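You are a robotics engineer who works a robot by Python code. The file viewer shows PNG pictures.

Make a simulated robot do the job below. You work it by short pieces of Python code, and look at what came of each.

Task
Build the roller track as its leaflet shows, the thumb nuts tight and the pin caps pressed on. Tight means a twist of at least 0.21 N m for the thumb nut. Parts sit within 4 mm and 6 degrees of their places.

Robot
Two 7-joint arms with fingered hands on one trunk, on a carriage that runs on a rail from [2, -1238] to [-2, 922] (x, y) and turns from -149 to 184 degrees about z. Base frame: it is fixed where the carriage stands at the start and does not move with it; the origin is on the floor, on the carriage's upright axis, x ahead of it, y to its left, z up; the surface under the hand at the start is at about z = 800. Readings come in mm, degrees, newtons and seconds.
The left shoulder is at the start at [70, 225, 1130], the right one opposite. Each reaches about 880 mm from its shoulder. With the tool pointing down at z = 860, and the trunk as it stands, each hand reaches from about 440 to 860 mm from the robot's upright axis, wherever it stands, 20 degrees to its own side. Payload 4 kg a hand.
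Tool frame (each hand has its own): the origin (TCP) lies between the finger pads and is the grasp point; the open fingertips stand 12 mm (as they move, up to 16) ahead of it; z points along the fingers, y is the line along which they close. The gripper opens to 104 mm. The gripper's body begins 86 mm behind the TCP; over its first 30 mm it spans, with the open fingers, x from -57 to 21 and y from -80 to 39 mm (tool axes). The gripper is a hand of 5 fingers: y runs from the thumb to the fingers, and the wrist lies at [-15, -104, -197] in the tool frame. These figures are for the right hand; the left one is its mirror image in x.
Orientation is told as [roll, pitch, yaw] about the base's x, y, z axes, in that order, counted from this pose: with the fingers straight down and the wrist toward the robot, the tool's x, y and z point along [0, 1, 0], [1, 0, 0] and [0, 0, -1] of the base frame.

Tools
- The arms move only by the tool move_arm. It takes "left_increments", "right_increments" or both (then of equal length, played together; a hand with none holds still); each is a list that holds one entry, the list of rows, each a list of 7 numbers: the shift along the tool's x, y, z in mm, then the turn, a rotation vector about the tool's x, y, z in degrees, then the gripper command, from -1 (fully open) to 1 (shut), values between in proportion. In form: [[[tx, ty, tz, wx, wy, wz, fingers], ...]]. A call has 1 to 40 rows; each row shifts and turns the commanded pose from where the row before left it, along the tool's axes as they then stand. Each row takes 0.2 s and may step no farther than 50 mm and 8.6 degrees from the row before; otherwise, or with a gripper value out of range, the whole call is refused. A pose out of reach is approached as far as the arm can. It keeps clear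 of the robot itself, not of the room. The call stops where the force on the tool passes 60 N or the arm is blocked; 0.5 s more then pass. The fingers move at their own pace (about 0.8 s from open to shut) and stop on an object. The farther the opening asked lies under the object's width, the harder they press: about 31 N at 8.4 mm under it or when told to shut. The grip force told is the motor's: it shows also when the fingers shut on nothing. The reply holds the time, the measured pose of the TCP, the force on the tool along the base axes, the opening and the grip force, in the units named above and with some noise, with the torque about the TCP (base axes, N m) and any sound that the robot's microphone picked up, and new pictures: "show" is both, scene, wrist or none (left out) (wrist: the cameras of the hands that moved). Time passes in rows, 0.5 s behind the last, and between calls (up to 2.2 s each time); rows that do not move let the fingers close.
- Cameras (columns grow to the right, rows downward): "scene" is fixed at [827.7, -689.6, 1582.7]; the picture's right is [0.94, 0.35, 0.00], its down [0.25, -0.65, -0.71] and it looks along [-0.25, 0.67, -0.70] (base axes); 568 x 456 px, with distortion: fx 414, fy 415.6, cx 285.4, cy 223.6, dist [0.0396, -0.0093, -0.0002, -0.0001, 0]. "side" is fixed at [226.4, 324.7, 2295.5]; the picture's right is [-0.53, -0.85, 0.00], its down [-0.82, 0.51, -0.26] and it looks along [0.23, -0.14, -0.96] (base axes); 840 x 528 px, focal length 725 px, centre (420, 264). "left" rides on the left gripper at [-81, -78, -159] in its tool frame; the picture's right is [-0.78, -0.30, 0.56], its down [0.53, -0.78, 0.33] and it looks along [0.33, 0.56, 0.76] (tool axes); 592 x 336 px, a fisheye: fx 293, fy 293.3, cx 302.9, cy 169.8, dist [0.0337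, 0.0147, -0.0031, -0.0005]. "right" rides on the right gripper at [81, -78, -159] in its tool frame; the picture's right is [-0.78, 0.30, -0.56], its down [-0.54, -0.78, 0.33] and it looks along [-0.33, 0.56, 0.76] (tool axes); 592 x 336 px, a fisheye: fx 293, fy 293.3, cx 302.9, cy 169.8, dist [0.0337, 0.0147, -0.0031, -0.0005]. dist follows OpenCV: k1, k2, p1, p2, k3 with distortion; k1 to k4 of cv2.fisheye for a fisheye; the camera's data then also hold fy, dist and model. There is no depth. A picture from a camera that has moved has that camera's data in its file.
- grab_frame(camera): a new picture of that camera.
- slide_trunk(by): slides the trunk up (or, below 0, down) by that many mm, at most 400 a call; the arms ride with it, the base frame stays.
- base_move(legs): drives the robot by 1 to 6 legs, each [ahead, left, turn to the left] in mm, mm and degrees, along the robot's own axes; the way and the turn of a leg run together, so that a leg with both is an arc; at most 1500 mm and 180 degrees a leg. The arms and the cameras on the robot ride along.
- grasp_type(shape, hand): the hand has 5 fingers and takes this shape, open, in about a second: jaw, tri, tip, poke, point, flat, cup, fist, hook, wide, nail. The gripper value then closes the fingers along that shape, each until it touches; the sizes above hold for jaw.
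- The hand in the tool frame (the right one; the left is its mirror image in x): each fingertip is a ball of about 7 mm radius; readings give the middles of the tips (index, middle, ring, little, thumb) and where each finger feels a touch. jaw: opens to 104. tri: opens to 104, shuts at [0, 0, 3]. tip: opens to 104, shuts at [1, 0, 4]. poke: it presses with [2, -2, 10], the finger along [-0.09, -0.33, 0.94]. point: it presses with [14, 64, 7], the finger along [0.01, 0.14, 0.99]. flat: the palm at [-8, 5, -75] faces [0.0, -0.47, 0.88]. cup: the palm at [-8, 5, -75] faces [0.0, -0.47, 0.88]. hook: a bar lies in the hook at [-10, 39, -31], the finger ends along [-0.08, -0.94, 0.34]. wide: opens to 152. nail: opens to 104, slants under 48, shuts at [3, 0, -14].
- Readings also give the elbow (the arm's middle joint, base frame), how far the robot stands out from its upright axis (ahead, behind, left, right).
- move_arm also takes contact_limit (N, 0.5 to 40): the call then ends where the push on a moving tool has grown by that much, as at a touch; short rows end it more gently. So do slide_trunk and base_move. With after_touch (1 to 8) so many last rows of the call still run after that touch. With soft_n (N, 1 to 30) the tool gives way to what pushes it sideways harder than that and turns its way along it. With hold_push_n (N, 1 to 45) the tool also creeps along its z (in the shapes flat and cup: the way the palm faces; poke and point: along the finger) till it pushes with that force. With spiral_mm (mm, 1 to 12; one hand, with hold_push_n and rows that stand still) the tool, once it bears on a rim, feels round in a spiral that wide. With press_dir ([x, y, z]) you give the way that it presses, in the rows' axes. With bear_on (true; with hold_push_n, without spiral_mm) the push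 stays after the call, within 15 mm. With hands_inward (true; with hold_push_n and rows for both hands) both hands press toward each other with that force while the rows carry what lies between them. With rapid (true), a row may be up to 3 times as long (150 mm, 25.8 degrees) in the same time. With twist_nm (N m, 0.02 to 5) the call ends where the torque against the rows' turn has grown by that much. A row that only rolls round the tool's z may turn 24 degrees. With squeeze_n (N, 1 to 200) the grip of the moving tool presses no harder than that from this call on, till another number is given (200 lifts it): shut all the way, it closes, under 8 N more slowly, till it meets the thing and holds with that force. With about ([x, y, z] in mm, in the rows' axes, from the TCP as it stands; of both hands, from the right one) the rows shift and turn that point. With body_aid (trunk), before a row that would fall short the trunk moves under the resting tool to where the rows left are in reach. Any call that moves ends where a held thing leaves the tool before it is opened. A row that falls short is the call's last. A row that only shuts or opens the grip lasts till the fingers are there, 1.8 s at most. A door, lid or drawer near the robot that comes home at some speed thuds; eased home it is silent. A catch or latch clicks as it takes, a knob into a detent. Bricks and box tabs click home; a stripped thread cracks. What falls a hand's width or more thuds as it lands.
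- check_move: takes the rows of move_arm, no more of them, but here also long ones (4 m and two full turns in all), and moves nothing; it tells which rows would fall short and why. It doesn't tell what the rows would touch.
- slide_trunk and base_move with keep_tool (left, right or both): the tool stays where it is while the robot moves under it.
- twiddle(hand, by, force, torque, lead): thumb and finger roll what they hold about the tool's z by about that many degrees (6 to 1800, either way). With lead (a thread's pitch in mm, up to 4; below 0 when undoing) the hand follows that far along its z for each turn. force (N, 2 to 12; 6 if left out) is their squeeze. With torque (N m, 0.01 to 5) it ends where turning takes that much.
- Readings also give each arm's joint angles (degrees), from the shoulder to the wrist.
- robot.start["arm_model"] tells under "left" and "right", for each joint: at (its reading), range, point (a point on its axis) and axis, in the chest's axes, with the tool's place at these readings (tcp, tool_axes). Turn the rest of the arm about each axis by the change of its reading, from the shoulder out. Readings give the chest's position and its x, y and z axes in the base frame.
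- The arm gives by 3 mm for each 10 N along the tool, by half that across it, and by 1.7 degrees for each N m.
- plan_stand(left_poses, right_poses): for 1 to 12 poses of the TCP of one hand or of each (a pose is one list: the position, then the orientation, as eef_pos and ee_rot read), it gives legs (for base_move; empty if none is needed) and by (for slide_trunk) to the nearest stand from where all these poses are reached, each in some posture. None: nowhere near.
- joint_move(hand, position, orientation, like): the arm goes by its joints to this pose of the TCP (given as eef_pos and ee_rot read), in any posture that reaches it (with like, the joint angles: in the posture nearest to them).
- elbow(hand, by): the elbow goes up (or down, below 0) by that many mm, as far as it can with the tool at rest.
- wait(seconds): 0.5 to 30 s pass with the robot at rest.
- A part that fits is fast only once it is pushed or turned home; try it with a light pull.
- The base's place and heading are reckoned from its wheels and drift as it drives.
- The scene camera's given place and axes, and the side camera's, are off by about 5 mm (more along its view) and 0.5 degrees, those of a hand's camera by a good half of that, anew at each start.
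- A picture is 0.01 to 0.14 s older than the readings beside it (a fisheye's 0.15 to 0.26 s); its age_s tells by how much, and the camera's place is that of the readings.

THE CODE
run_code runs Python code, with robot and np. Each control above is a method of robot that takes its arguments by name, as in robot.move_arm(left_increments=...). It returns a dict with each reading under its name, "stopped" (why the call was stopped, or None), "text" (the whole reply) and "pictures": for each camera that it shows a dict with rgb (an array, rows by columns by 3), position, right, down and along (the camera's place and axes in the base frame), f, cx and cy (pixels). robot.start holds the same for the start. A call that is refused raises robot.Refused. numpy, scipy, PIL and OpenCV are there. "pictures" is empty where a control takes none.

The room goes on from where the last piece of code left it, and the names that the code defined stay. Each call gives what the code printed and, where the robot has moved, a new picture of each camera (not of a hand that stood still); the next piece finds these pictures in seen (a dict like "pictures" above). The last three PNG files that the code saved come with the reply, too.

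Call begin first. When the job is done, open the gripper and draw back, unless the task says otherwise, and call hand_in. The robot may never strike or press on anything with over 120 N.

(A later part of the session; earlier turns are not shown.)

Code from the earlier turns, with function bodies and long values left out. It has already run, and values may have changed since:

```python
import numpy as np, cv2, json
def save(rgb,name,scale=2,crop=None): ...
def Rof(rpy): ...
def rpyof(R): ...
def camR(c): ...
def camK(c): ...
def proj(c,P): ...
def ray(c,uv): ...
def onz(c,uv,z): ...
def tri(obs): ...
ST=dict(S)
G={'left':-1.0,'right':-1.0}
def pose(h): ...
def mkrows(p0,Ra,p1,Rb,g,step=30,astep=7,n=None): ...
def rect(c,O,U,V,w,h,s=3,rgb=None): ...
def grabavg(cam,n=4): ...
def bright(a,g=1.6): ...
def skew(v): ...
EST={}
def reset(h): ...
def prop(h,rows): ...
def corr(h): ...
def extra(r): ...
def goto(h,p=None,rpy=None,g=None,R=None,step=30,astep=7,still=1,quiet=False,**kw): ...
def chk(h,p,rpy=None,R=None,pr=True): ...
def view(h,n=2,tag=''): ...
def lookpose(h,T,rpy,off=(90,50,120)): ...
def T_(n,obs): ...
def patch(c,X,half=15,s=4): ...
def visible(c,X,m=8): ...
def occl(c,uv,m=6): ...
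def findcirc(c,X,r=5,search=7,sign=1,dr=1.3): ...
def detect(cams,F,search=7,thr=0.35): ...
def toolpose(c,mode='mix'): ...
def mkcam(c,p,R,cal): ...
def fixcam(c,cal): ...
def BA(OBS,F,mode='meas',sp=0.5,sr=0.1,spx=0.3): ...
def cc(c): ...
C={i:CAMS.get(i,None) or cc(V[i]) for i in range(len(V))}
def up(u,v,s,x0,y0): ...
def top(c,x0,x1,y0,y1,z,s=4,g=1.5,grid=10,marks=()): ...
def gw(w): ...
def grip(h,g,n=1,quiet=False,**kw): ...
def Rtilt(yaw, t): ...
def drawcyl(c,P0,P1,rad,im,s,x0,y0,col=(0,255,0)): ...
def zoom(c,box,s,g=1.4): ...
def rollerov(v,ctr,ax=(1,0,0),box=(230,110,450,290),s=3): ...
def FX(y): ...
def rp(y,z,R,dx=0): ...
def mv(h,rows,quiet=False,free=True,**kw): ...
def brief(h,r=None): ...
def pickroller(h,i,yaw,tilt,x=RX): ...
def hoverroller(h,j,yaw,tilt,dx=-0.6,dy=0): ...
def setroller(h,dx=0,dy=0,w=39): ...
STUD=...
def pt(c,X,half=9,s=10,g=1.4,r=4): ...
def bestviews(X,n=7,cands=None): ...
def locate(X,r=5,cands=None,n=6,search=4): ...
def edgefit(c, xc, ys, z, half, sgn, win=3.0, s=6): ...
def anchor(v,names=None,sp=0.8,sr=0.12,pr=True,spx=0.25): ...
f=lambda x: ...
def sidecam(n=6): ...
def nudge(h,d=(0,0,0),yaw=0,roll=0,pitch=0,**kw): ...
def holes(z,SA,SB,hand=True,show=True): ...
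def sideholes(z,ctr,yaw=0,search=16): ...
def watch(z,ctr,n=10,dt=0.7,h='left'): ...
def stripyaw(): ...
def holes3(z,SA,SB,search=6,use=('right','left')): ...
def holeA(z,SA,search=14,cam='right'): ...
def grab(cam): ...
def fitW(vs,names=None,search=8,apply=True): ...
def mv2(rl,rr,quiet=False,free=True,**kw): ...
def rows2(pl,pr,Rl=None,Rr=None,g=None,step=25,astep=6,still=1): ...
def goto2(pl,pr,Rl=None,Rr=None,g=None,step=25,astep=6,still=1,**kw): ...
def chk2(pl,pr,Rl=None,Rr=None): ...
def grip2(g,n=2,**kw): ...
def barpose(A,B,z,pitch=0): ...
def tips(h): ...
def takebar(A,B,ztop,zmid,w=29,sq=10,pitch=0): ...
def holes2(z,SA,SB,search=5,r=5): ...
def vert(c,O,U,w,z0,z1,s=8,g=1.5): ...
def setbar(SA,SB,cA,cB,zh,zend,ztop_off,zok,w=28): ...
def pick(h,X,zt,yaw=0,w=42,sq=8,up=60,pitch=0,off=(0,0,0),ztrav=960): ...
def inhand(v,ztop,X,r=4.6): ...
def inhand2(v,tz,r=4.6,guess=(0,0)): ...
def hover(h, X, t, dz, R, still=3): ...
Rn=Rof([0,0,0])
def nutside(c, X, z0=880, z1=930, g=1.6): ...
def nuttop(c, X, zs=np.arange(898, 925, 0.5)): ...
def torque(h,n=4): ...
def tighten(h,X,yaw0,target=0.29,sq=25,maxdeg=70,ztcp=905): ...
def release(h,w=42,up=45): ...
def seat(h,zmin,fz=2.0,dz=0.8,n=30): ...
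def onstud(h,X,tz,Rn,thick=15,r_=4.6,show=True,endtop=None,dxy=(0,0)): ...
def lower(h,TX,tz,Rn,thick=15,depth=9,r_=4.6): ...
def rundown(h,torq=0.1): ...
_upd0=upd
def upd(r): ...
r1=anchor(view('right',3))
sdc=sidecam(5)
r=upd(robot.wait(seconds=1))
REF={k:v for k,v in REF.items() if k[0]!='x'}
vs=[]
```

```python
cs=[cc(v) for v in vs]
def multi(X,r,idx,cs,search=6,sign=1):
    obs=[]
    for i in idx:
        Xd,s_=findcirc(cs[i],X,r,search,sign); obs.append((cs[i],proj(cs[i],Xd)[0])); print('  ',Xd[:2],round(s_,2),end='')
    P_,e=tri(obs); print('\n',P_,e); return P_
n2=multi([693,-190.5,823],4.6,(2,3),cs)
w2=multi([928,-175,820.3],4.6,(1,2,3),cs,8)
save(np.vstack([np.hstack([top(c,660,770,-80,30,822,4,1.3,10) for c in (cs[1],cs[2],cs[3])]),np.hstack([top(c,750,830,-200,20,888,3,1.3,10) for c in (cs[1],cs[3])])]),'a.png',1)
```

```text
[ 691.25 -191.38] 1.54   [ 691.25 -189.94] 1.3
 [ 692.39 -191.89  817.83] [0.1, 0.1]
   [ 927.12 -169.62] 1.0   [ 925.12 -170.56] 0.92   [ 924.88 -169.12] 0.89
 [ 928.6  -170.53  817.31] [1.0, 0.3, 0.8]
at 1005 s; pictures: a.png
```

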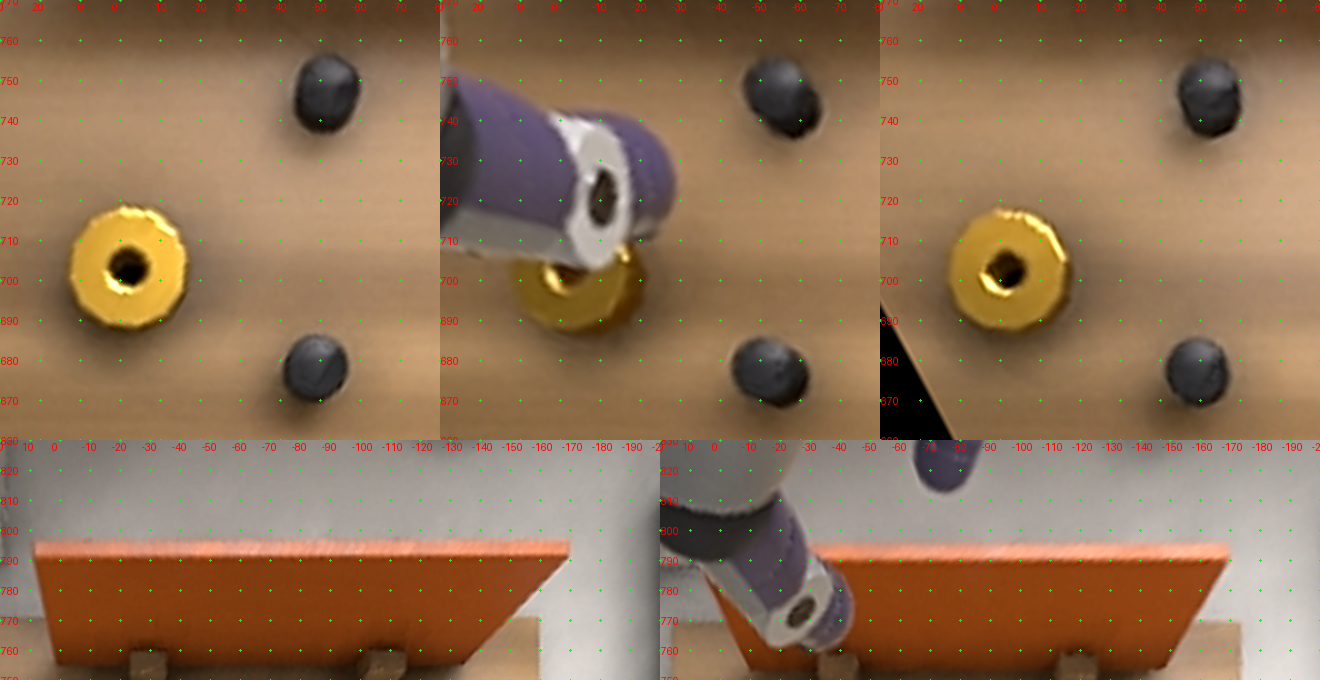

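```python
def pickv(h,X,zt,yaw=0,w=41,sq=8,up=150,pitch=0,r_=4.6,ztrav=960):
    R=Rof([0,pitch,yaw]); p=np.array([X[0],X[1],zt])
    goto(h,[p[0],p[1],max(ztrav,p[2]+60)],R=R,g=gw(w),still=1,quiet=True)
    goto(h,p+[0,0,65],still=3,quiet=True); v=view(h,2); Xd,s_=findcirc(cc(v),X,r_,4); d=Xd-X+(EST[h]['p']-toolpose(v)[0]); print('seen',Xd,round(s_,2),d)
    if s_>0.6: p[:2]+=d[:2]
    goto(h,p+[0,0,22],still=1,quiet=True)
    r=goto(h,p,step=4,still=2,contact_limit=4)
    if r['stopped']: return False
    grip(h,1,3,squeeze_n=sq); v=view(h)
    goto(h,p+[0,0,10],step=3,still=1,quiet=True); r=goto(h,p+[0,0,up],step=15,still=3)
    return v
n1=REF.pop('n1'); goto('right',[520,-450,1030],quiet=True)
print(ST['left_shape'])
v1=pickv('left',n1,820.5)
if v1:
    t=inhand(v1,823,n1); tz=t[2]; SX=STUD['fB']; print(chk('left',[614,563,980],R=Rn),chk('left',[614,563,903],R=Rn))
    goto('left',[614,300,985],quiet=True); TX=onstud('left',SX,tz,Rn)
```

```text
tip
seen [702.02  -3.15 822.99] 1.04 [ 0.2  -0.31 -0.07]
l: p=[704.25, -3.61, 821.16] rot=[-0.0, 0.1, 0.14] F=[0.6, 0.2, 0.0] T=[0.02, -0.01, -0.01] w=35.6 gf=0.1 
l: p=[704.35, -3.41, 821.06] rot=[-0.0, 0.1, 0.14] F=[-0.1, 0.0, 0.3] T=[0.02, 0.02, 0.01] w=23.1 gf=7.7 left_touch: [[-0.4, 14.6, 3.2], -, -, -, [-1.0, -15.2, 3.6]]
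l: p=[705.35, -2.81, 972.26] rot=[-0.0, 0.1, 0.14] F=[-0.1, 0.2, -0.4] T=[0.0, 0.0, 0.01] w=23.2 gf=8.4 left_touch: [[0.2, 14.3, 3.9], -, -, -, [-0.6, -14.0, 3.9]]
in hand [ 0.14  0.64 -2.31] 0.9
True True
in hand [ 0.44  0.   -2.31] 0.84
l: p=[614.6, 561.93, 976.16] rot=[-0.0, 0.1, 0.14] F=[0.1, 0.5, -0.5] T=[0.0, 0.0, 0.0] w=23.4 gf=8.2 left_touch: [[0.3, 13.6, 3.2], -, -, -, [-0.9, -14.5, 3.0]]
at 1024 s; pictures: scene, right, left, side, a.png
```

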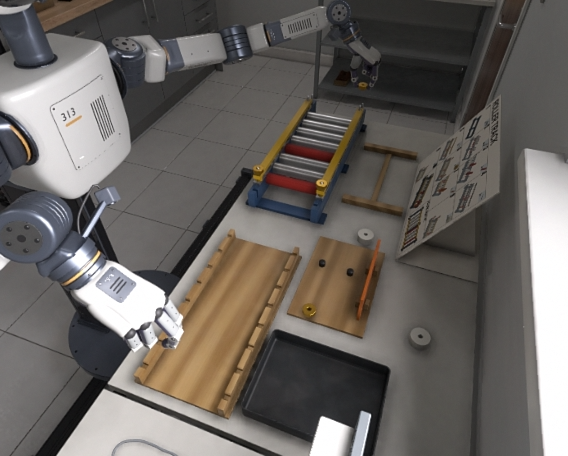

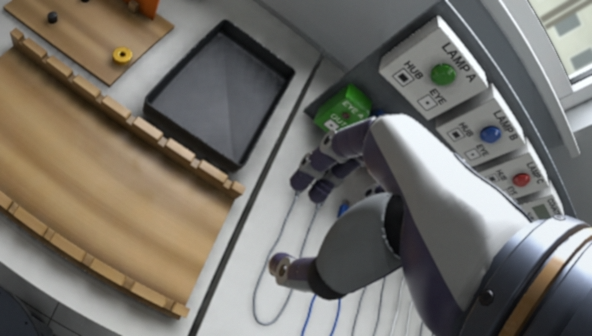

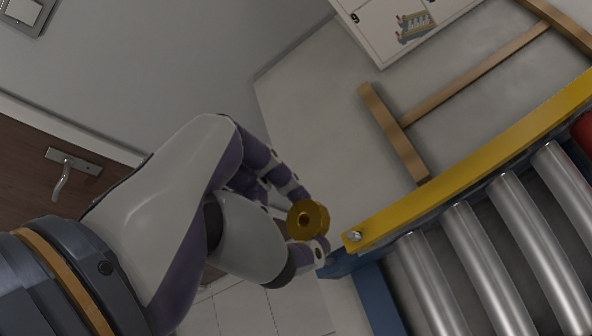

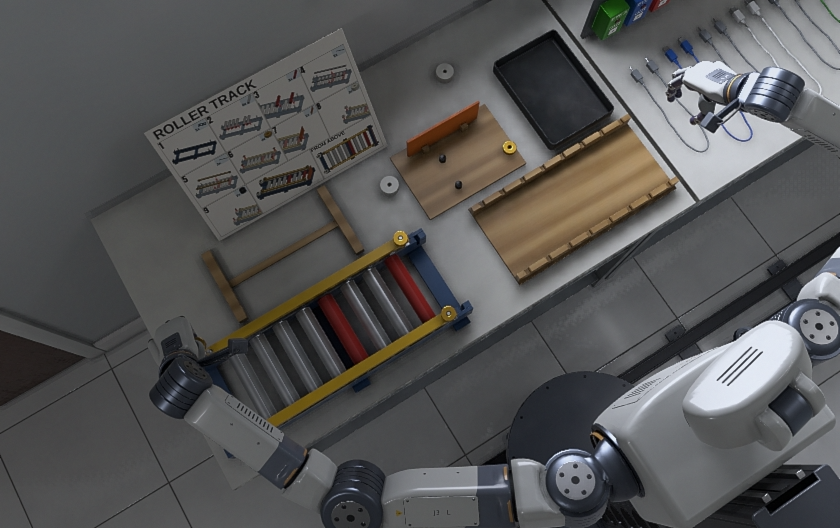

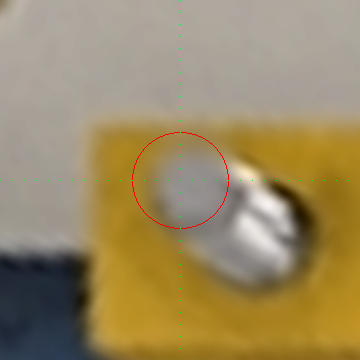

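```python
Rn=Rof([0,0,32]); TX=onstud('left',SX,tz,Rn); print(TX-SX)
```

```text
in hand [ 0.63 -0.37 -2.31] 0.78
l: p=[615.7, 563.93, 977.36] rot=[-0.3, -0.1, 32.34] F=[-0.1, -0.1, -0.6] T=[0.01, 0.02, -0.02] w=23.4 gf=8.5 left_touch: [[-0.8, 12.9, 4.0], -, -, -, [-0.7, -14.8, 2.8]]
[ 0.27 -0.64  0.  ]
at 1026 s; pictures: scene, left, side, a.png
```

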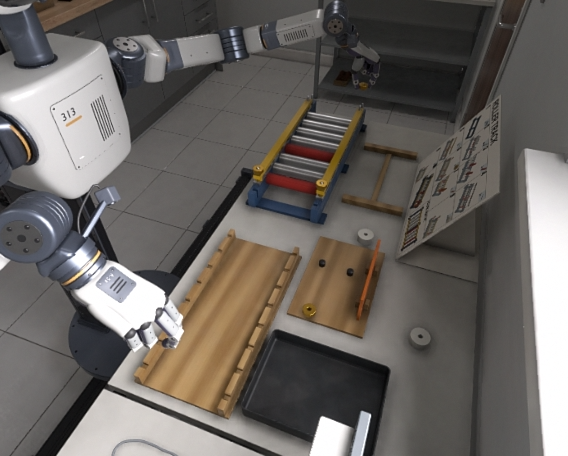

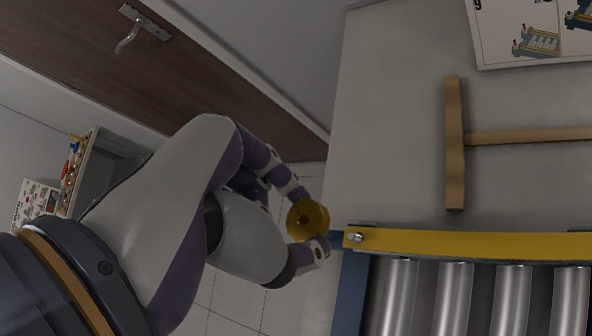

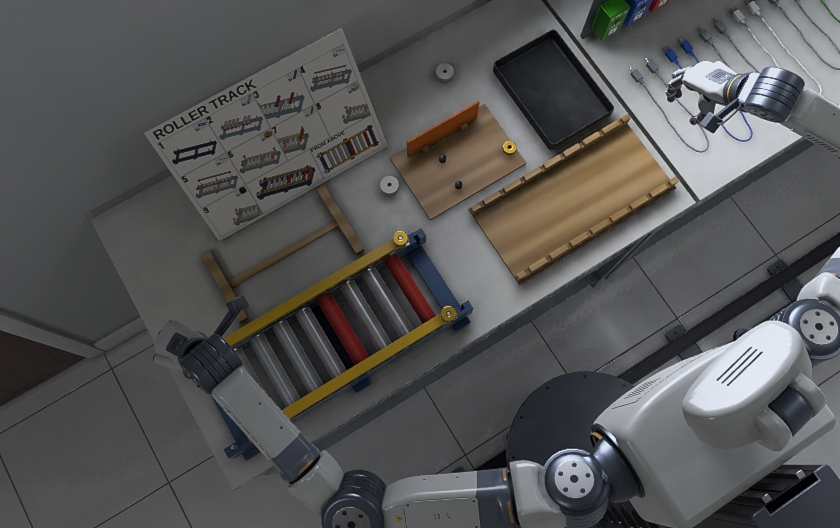

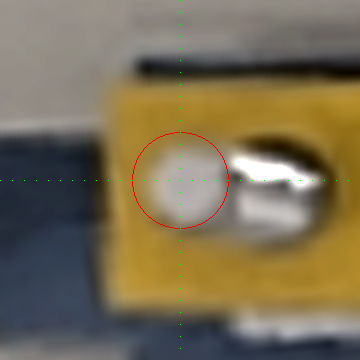

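```python
top_=lower('left',TX+[-0.3,-0.4,0],tz,Rn)
if top_<917:
    seat('left',907.5+tz); print('seated top',ST['left_eef_pos'][2]-tz)
    if ST['left_eef_pos'][2]-tz<914:
        print(rundown('left')); Tf=tighten('left',SX,40)
```

```text
in hand [ 0.55 -0.17 -2.32] 0.64
l: p=[614.8, 561.43, 925.16] rot=[-0.3, -0.1, 32.24] F=[0.1, -0.3, -0.6] T=[0.04, 0.01, 0.0] w=23.4 gf=7.4 left_touch: [[0.3, 12.8, 4.1], -, -, -, [-0.6, -15.0, 2.7]]
in hand [ 0.5  -0.2  -2.32] 0.67
l: p=[614.4, 562.23, 911.76] rot=[-0.3, -0.1, 32.24] F=[-0.9, 1.1, -1.0] T=[0.0, 0.02, -0.02] w=22.8 gf=8.0 left_touch: [[-0.3, 13.2, 3.0], -, -, -, [-1.6, -15.2, 3.4]]
top 914.0743865341462
seat l: p=[615.7, 563.43, 908.16] rot=[-0.3, -0.2, 32.24] F=[0.6, 0.6, 3.2] T=[-0.04, 0.0, 0.03] w=23.7 gf=8.4
seated top 910.4743865341462
l: p=[614.1, 562.53, 903.26] rot=[-0.2, -0.1, 32.24] F=[0.8, 0.6, -0.3] T=[0.0, -0.04, 0.03] w=32.5 gf=0.0 fingers rolled: 1070.0 | strokes: 30
l: p=[615.0, 564.73, 904.56] rot=[0.1, 0.2, 13.44] F=[-0.1, 0.2, 0.0] T=[0.01, -0.02, 0.0] w=31.3 gf=0.2 STOP=the twist at the wrist rose to the torque asked for fingers rolled: 162.0 | strokes: 7 | stopped: the twist at the wrist rose to the torque asked for
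1232.0
l: p=[613.6, 562.43, 903.86] rot=[-0.1, 0.0, 40.14] F=[0.0, 0.6, 0.2] T=[0.01, 0.01, 0.1] w=21.9 gf=17.4 left_touch: [[-8.4, 12.9, 4.2], [6.2, 11.4, 3.7], -, -, [-1.3, -13.6, 2.1]]
[(2.5, 0.029), (5.0, 0.079), (7.5, 0.089), (10.0, 0.109), (12.5, 0.203), (15.0, 0.216), (17.5, 0.216), (20.0, 0.202), (22.5, 0.156), (25.0, 0.156), (27.5, 0.189), (30.0, 0.239), (32.5, 0.249), (35.0, 0.259), (37.5, 0.276), (40.0, 0.299)]
l: p=[614.7, 562.83, 903.96] rot=[0.2, -0.3, 0.74] F=[-1.4, 2.2, 0.4] T=[0.02, -0.02, 0.28] w=19.1 gf=24.8 left_touch: [[-6.9, 12.6, 4.1], [7.4, 12.5, 3.9], -, -, [0.1, -13.7, 2.3]]
held torque 0.301
at 1168 s; pictures: scene, left, side
```

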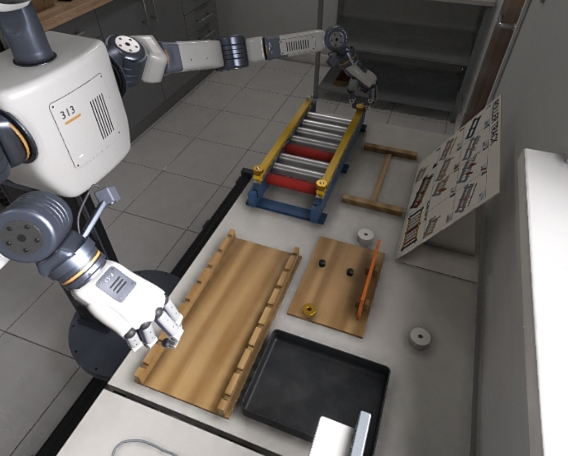

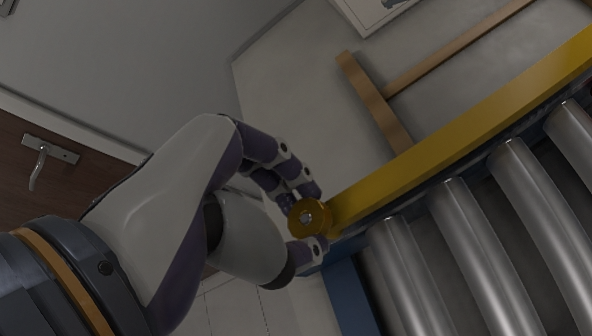

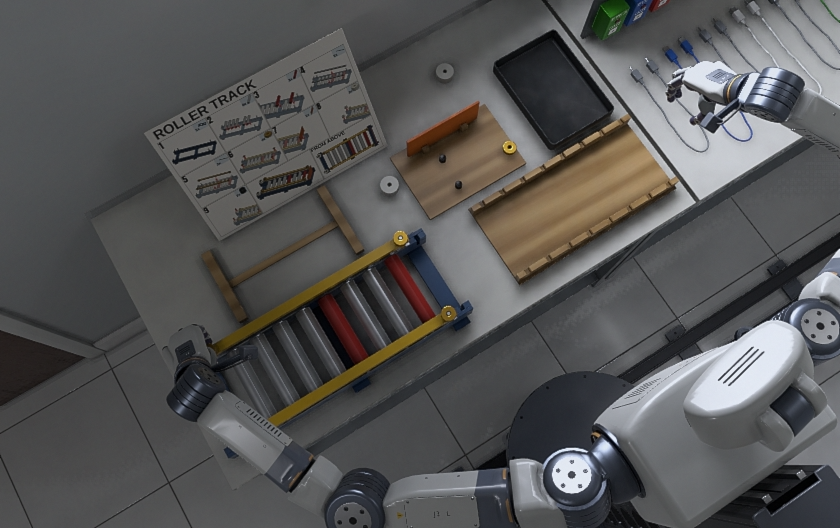

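```python
release('left',44,70)
upd(robot.grasp_type(shape='tip',hand='left')); G['left']=-1
goto('left',[620,200,985],[0,0,0],g=gw(41),quiet=True)
n2=np.array([690.9,-191.0,823])
v1=pickv('left',n2,820.5,up=160)
if v1:
    t=inhand(v1,823,toolpose(v1)[0]); tz=t[2]; SX=STUD['nB']; Rn=Rof([0,0,25])
    goto('left',[560,300,985],R=Rn,quiet=True); TX=onstud('left',SX,tz,Rn); print(TX-SX)
```

```text
seen [ 692.9  -191.31  823.  ] 1.19 [ 2.07 -0.24 -0.09]
l: p=[693.97, -192.52, 820.06] rot=[0.0, 0.0, -0.06] F=[0.2, 0.0, -0.1] T=[0.0, -0.02, -0.02] w=38.8 gf=0.0 
l: p=[694.07, -192.52, 819.66] rot=[0.0, 0.0, -0.06] F=[0.2, 0.2, -0.1] T=[0.03, -0.02, -0.04] w=24.9 gf=7.8 left_touch: [[-0.1, 14.8, 4.7], -, -, -, [1.5, -15.1, 3.0]]
l: p=[693.57, -191.72, 980.56] rot=[0.0, 0.0, -0.06] F=[0.1, -0.0, -0.1] T=[-0.05, 0.03, 0.02] w=24.8 gf=8.4 left_touch: [[-0.7, 15.6, 4.0], -, -, -, [2.6, -14.6, 3.1]]
in hand [ 1.44  0.12 -2.59] 0.65
in hand [ 0.97  0.59 -2.59] 0.86
l: p=[434.5, 563.12, 976.36] rot=[0.1, 0.1, 24.94] F=[-0.1, 0.3, -1.0] T=[0.0, 0.0, -0.03] w=24.3 gf=3.8 left_touch: [[-1.8, 15.2, 3.9], -, -, -, [2.6, -14.4, 2.9]]
[ 0.14 -0.22  0.  ]
at 1197 s; pictures: scene, left, side, a.png
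```

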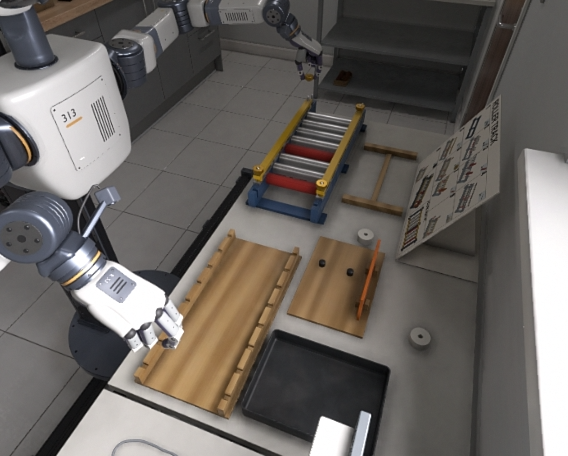

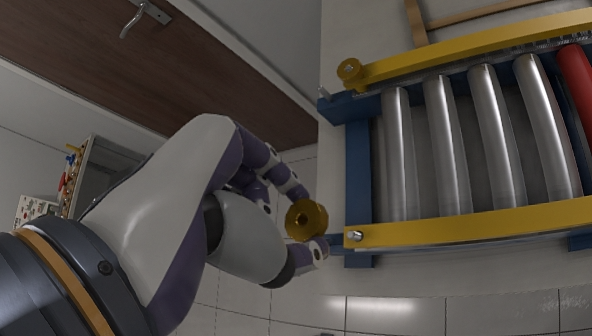

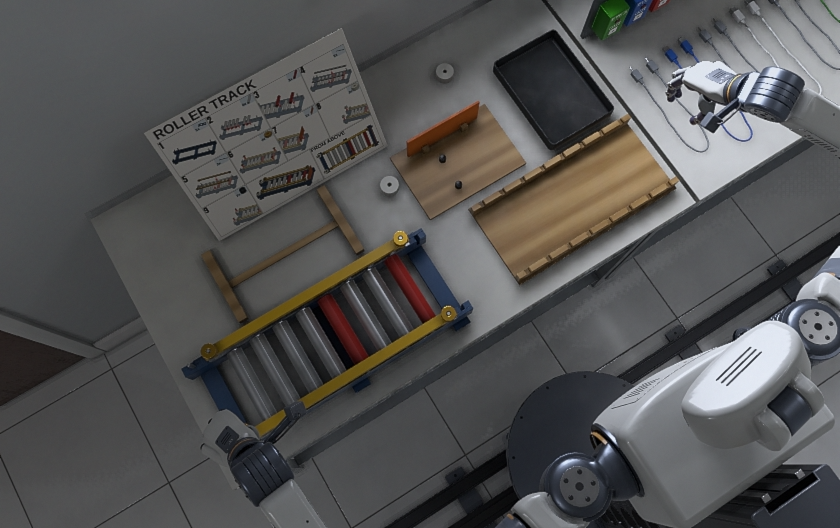

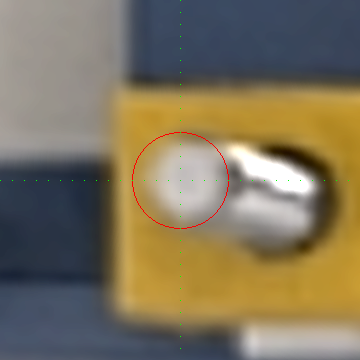

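```python
top_=lower('left',TX+[0,-0.3,0],tz,Rn)
if top_<917:
    seat('left',907.5+tz); print('seated top',ST['left_eef_pos'][2]-tz)
    if ST['left_eef_pos'][2]-tz<914:
        print(rundown('left')); Tf=tighten('left',SX,35)
```

```text
in hand [ 1.24  0.3  -2.59] 0.76
l: p=[434.0, 561.42, 924.76] rot=[0.2, 0.1, 24.94] F=[-0.0, -0.0, -0.8] T=[0.0, 0.0, -0.01] w=24.3 gf=4.3 left_touch: [[-1.3, 15.5, 3.6], -, -, -, [1.3, -13.6, 2.7]]
in hand [ 0.68  0.32 -2.59] 0.73
l: p=[434.2, 561.82, 911.86] rot=[0.2, 0.1, 24.94] F=[0.2, 1.2, -0.1] T=[0.0, 0.01, -0.03] w=24.3 gf=4.2 left_touch: [[-1.7, 15.2, 3.4], -, -, -, [1.9, -13.8, 2.6]]
top 914.450290694422
seat l: p=[434.3, 560.22, 907.16] rot=[0.2, 0.0, 24.94] F=[-0.2, 0.6, 3.5] T=[-0.02, 0.02, 0.02] w=25.2 gf=7.3
seated top 909.750290694422
l: p=[434.5, 560.42, 902.96] rot=[0.2, 0.1, 24.94] F=[0.5, 0.0, -0.1] T=[0.02, 0.0, 0.03] w=33.5 gf=0.0 fingers rolled: 1080.0 | strokes: 30
l: p=[432.5, 559.22, 903.86] rot=[-0.1, -0.1, -37.76] F=[-0.4, -0.5, -0.2] T=[0.02, 0.03, 0.0] w=38.5 gf=0.0 STOP=the twist at the wrist rose to the torque asked for fingers rolled: 239.0 | strokes: 8 | stopped: the twist at the wrist rose to the torque asked for
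1319.0
l: p=[434.4, 562.82, 905.46] rot=[-0.1, -0.4, 34.94] F=[0.4, 0.2, 0.2] T=[0.0, 0.03, 0.04] w=23.5 gf=17.0 left_touch: [[-6.1, 12.1, 3.4], [7.3, 11.8, 4.1], -, -, [0.8, -15.8, 1.8]]
[(2.5, 0.058), (5.0, 0.148), (7.5, 0.168), (10.0, 0.175), (12.5, 0.202), (15.0, 0.188), (17.5, 0.095), (20.0, -0.055), (22.5, -0.072), (25.0, -0.118), (27.5, -0.085), (30.0, 0.052), (32.5, 0.132), (35.0, 0.142), (37.5, 0.212), (40.0, 0.208), (42.5, 0.215), (45.0, 0.232), (47.5, 0.265), (50.0, 0.275), (52.5, 0.265), (55.0, 0.292)]
l: p=[434.2, 565.82, 903.76] rot=[0.5, -0.4, -19.26] F=[2.6, 6.3, -0.4] T=[0.01, -0.07, 0.29] w=19.4 gf=25.1 left_touch: [[-8.3, 14.0, 2.8], [6.2, 9.1, 3.8], -, -, [0.3, -12.5, 2.2]]
held torque 0.282
at 1349 s; pictures: scene, left, side
```

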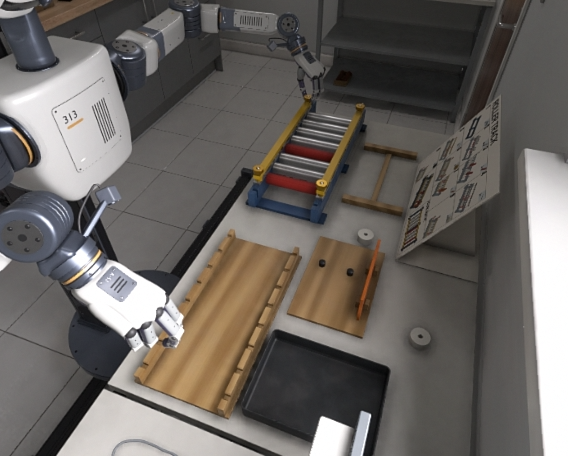

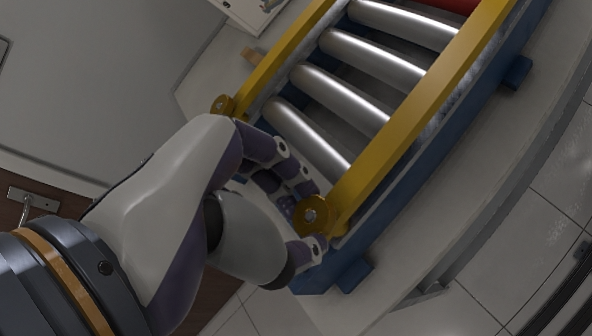

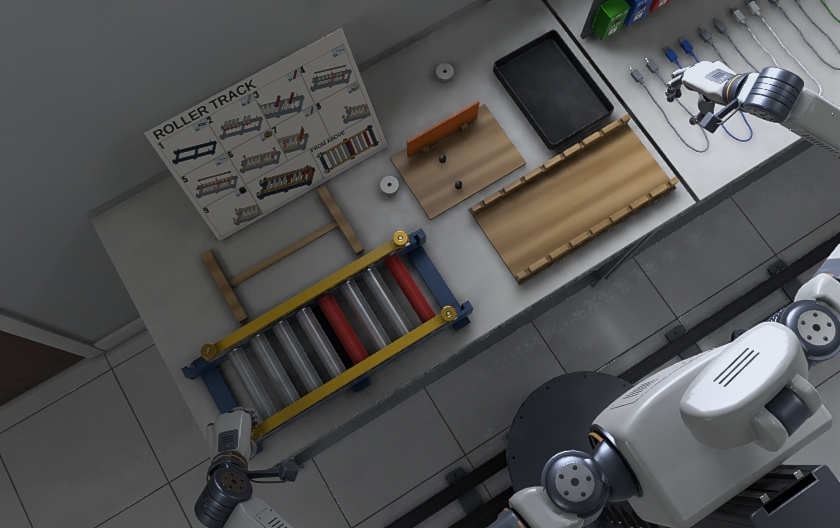

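```python
grip('left',gw(46),2,quiet=True); goto('left',EST['left']['p']+[0,0,25],step=6,still=0,quiet=True); goto('left',EST['left']['p']+[0,0,60],still=2)
goto('left',[560,300,1000],[0,0,0],still=2)
vs=[]
for p,o in(([590,130,985],[0,0,-90]),([800,60,990],[0,0,0]),([810,-60,1000],[0,-5,0]),([680,-20,960],[0,-20,0])):
    if chk('left',p,o): goto('left',p,o,still=3,quiet=True); vs.append(view('left',3))
cs=[cc(v) for v in vs]
save(np.vstack([np.hstack([bright(v['rgb'],1.3) for v in vs[:2]]),np.hstack([bright(v['rgb'],1.3) for v in (vs[2],vs[-1])])]),'a.png',1.3)
```

```text
l: p=[433.4, 563.32, 990.86] rot=[0.3, -0.1, -19.86] F=[-0.7, -0.5, 0.6] T=[0.01, 0.0, -0.02] w=47.1 gf=0.0 
l: p=[557.96, 299.4, 1002.56] rot=[0.2, 0.1, -0.26] F=[0.4, -0.3, -0.2] T=[0.01, 0.04, 0.0] w=47.1 gf=0.1
at 1367 s; pictures: scene, left, side, a.png
```

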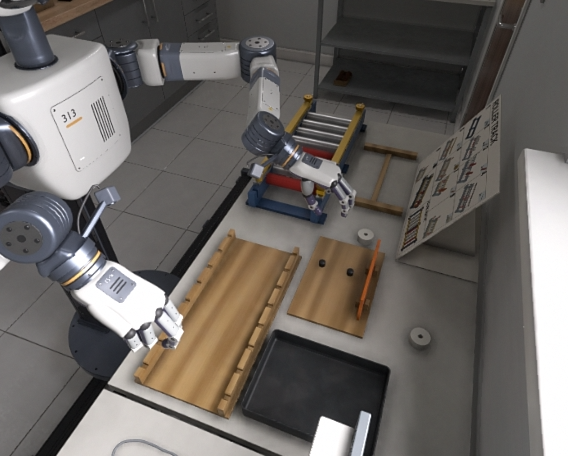

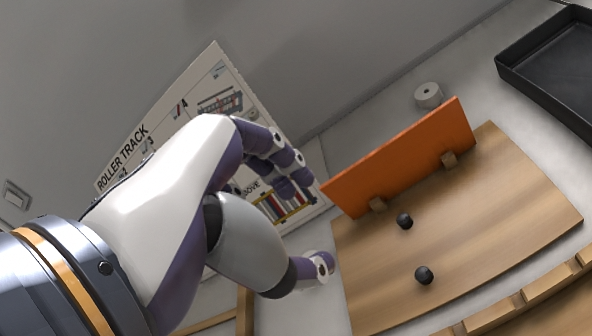

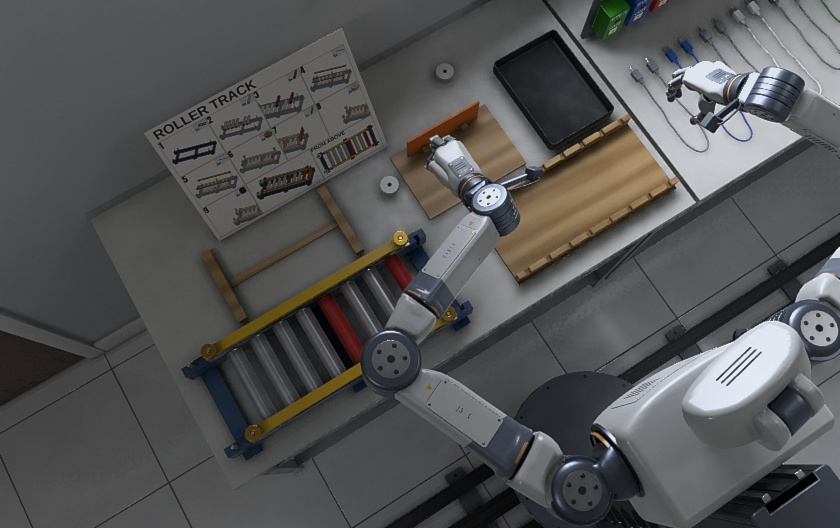

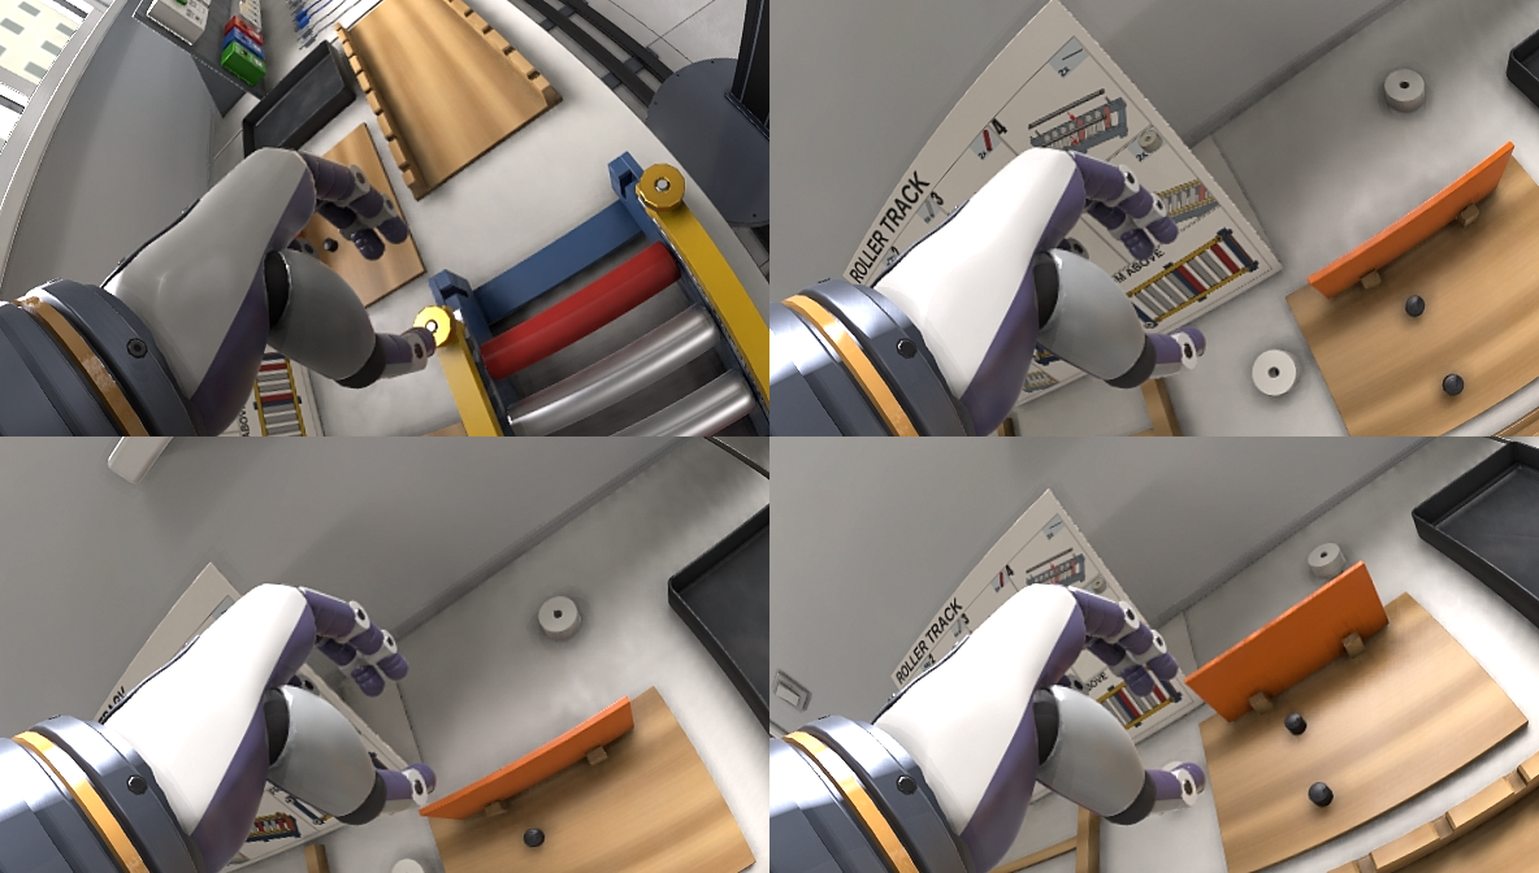

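```python
save(np.vstack([top(c,780,810,-185,20,884,7,1.2,5) for c in cs[1:]]+[top(cs[0],420,630,85,110,860,7,1.5,5).transpose(1,0,2)[:,:1435][:175] if 0 else np.zeros((5,1435,3),np.uint8)]),'a.png',1)
save(vert(cs[3],[790.5,20],[0,-1,0],205,800,895,7,1.3),'b.png',1)
save(np.hstack([top(cs[0],420,455,80,120,860,10,1.5,5),top(cs[0],595,630,80,120,860,10,1.5,5),vert(C[24],[605,120],[0,-1,0],50,815,865,7,1.6),vert(C[13],[444.5,70],[0,1,0],50,815,865,7,1.6)]),'c.png',1)
```

```text
at 1367 s; pictures: a.png, b.png, c.png
```

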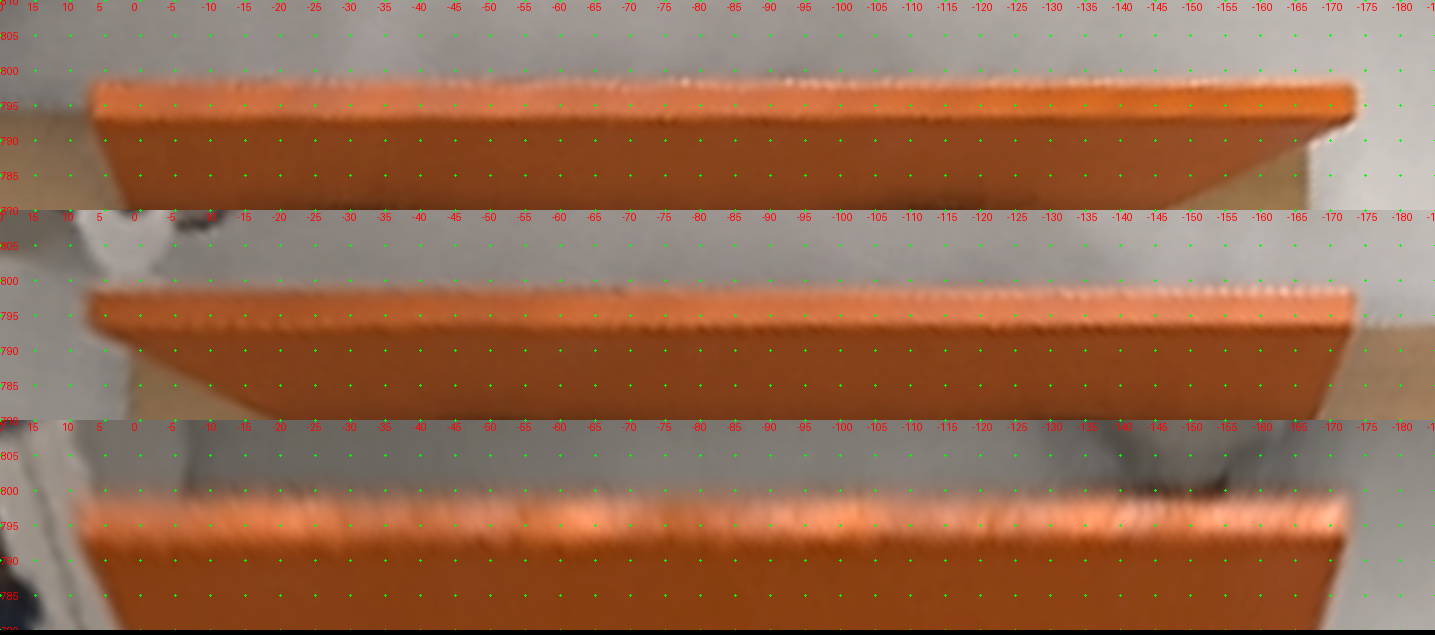

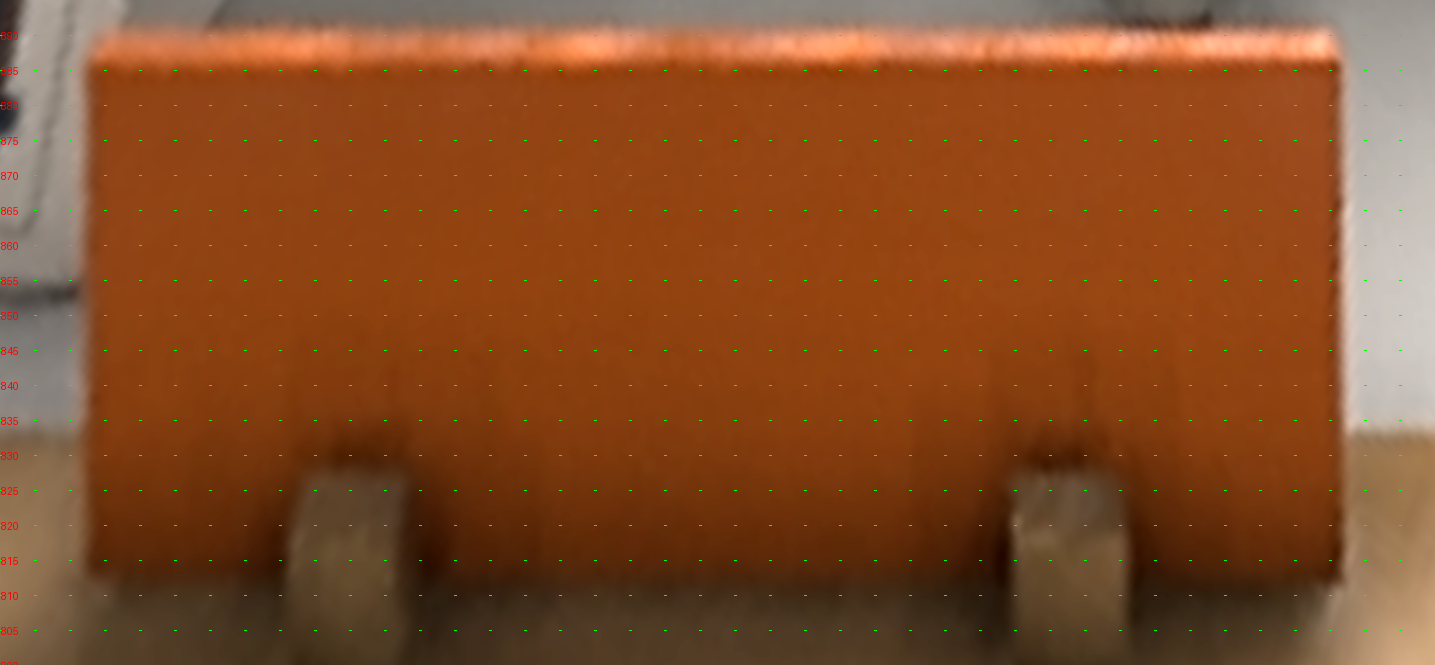

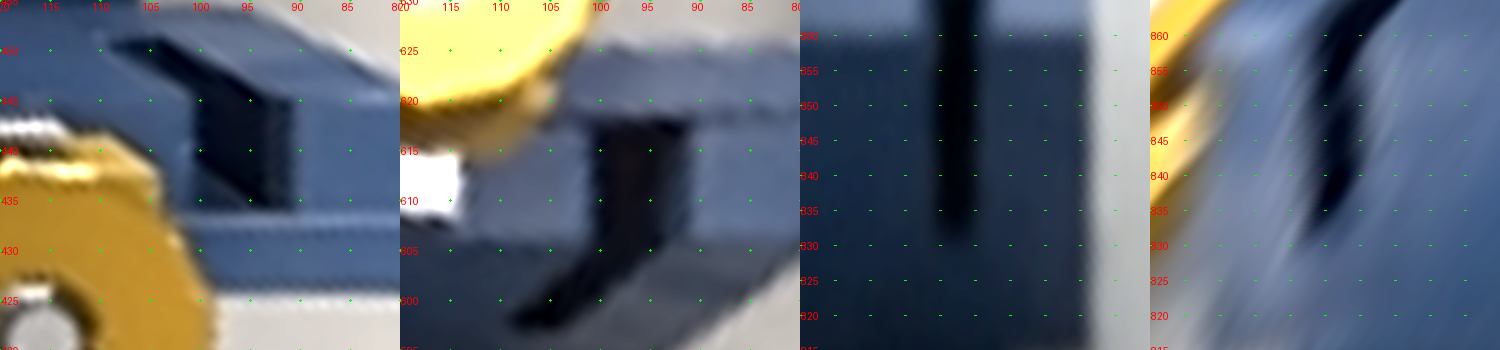

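```python
goto('left',[600,330,1020],[0,0,0],quiet=True); goto('right',[600,-330,1020],[0,0,0],quiet=True)
r=upd(robot.base_move(legs=[[0,140,0]])); print(r['stopped'],r['robot x, y, heading'],r['chest position'])
r=upd(robot.wait(seconds=1)); reset('left'); reset('right')
print(ST['right_shape'])
vs=[]
for p,o in(([700,-30,970],[0,0,0]),([760,-20,980],[0,0,0]),([800,-210,990],[0,0,0])):
    if chk('right',p,o): goto('right',p,o,g=gw(30),still=3,quiet=True); vs.append(view('right',3))
cs=[cc(v) for v in vs]
print([findcirc(c,REF['w1'],4.6,4)[0]-REF['w1'] for c in cs[:2]])
save(np.vstack([top(c,780,810,-185,20,884,7,1.2,5) for c in cs]),'a.png',1)
```

```text
None [2.1, 58.3, 0.2] [0.1, 58.3, 1127.7]
tri
[array([-0.5 , -0.06,  0.  ]), array([0.44, 0.25, 0.  ])]
at 1381 s; pictures: scene, right, left, side, a.png
```

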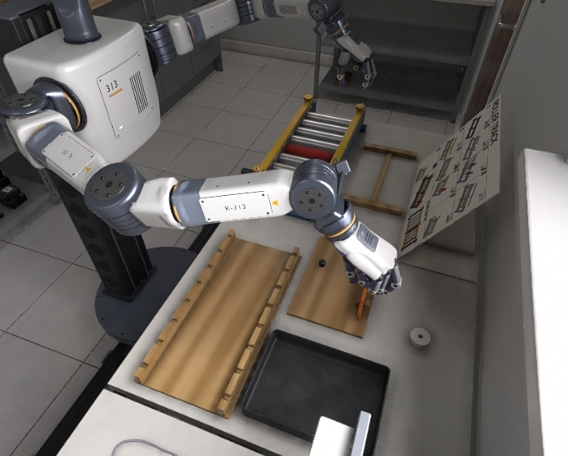

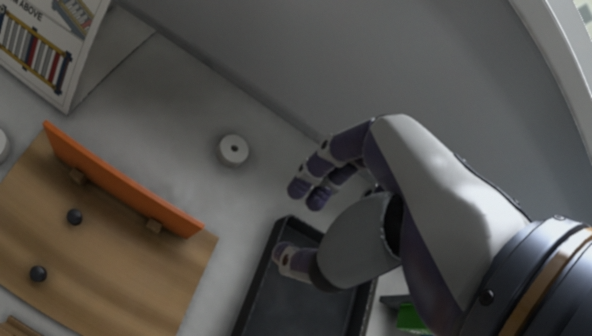

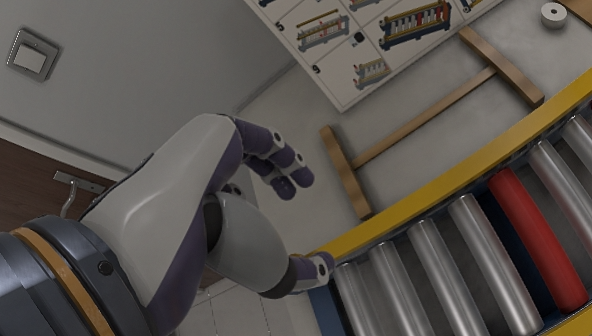

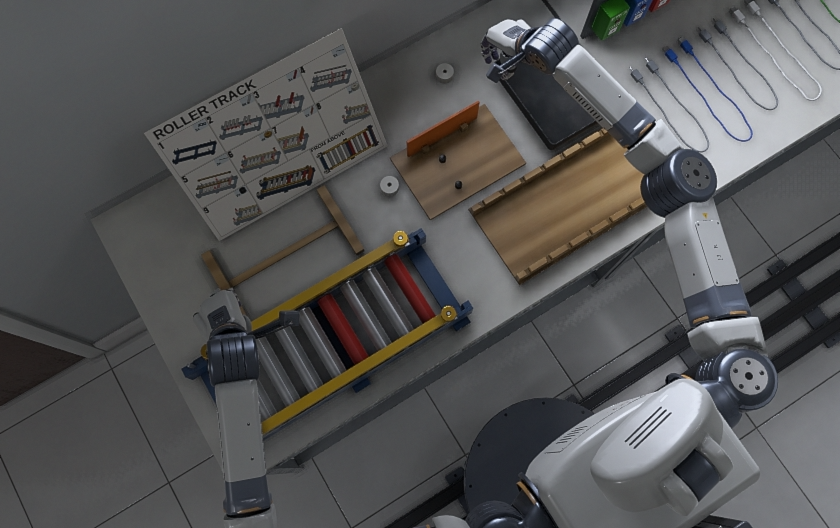

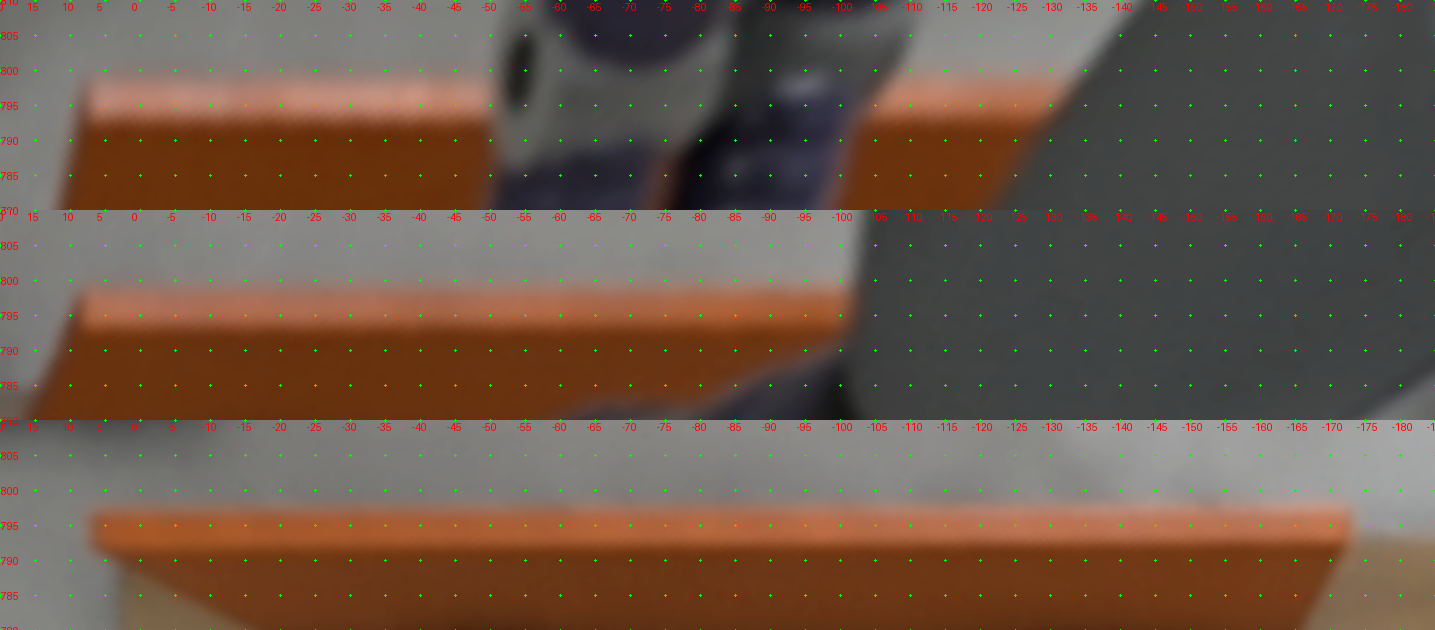

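```python
goto('left',[722,200,965],[0,0,0],g=gw(20),still=2)
pg=np.array([795.4,-82.8,867.0]); Rg=Rof([0,0,0.1])
goto('right',pg+[0,0,90],R=Rg,g=gw(22),still=1,quiet=True); goto('right',pg+[0,0,35],still=2,quiet=True)
r=goto('right',pg,step=5,still=2,contact_limit=4)
if not r['stopped']:
    grip('right',gw(9),2,quiet=True); grip('right',1,3,squeeze_n=12); v1=view('right')
    goto('right',pg+[0,0,25],step=4,still=1); goto('right',pg+[0,0,105],step=20,still=2); v2=view('right')
    save(np.hstack([np.array(zoom(v,(100,60,420,330),2)) for v in(v1,v2)]),'a.png',1)
```

```text
l: p=[721.93, 199.7, 963.06] rot=[0.2, -0.2, 0.04] F=[0.2, 0.2, -0.0] T=[0.0, 0.0, 0.0] w=18.6 gf=0.0 
r: p=[794.9, -83.36, 867.26] rot=[0.4, 0.1, -0.06] F=[0.5, 0.1, 0.2] T=[-0.03, 0.01, 0.02] w=22.4 gf=0.0 
r: p=[794.9, -83.36, 867.66] rot=[0.4, 0.0, -0.06] F=[-0.2, 0.6, 0.5] T=[-0.01, -0.04, -0.01] w=6.8 gf=12.4 right_touch: [[7.3, 3.0, 2.8], [-9.4, 4.5, 3.6], -, -, [-0.7, -1.6, 2.5]]
r: p=[796.9, -82.86, 893.26] rot=[0.4, 0.0, -0.06] F=[0.2, 0.1, -1.6] T=[-0.03, -0.02, 0.0] w=6.7 gf=11.6 right_touch: [[7.6, 3.6, 2.7], [-8.4, 4.1, 3.4], -, -, [-0.2, -2.6, 2.1]]
r: p=[795.0, -81.76, 973.76] rot=[0.4, 0.1, -0.06] F=[0.0, 0.8, -0.7] T=[0.01, -0.03, -0.03] w=6.7 gf=12.1 right_touch: [[8.5, 4.2, 2.4], [-8.5, 3.3, 3.4], -, -, [-0.4, -2.0, 1.8]]
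at 1394 s; pictures: scene, right, left, side, a.png
```

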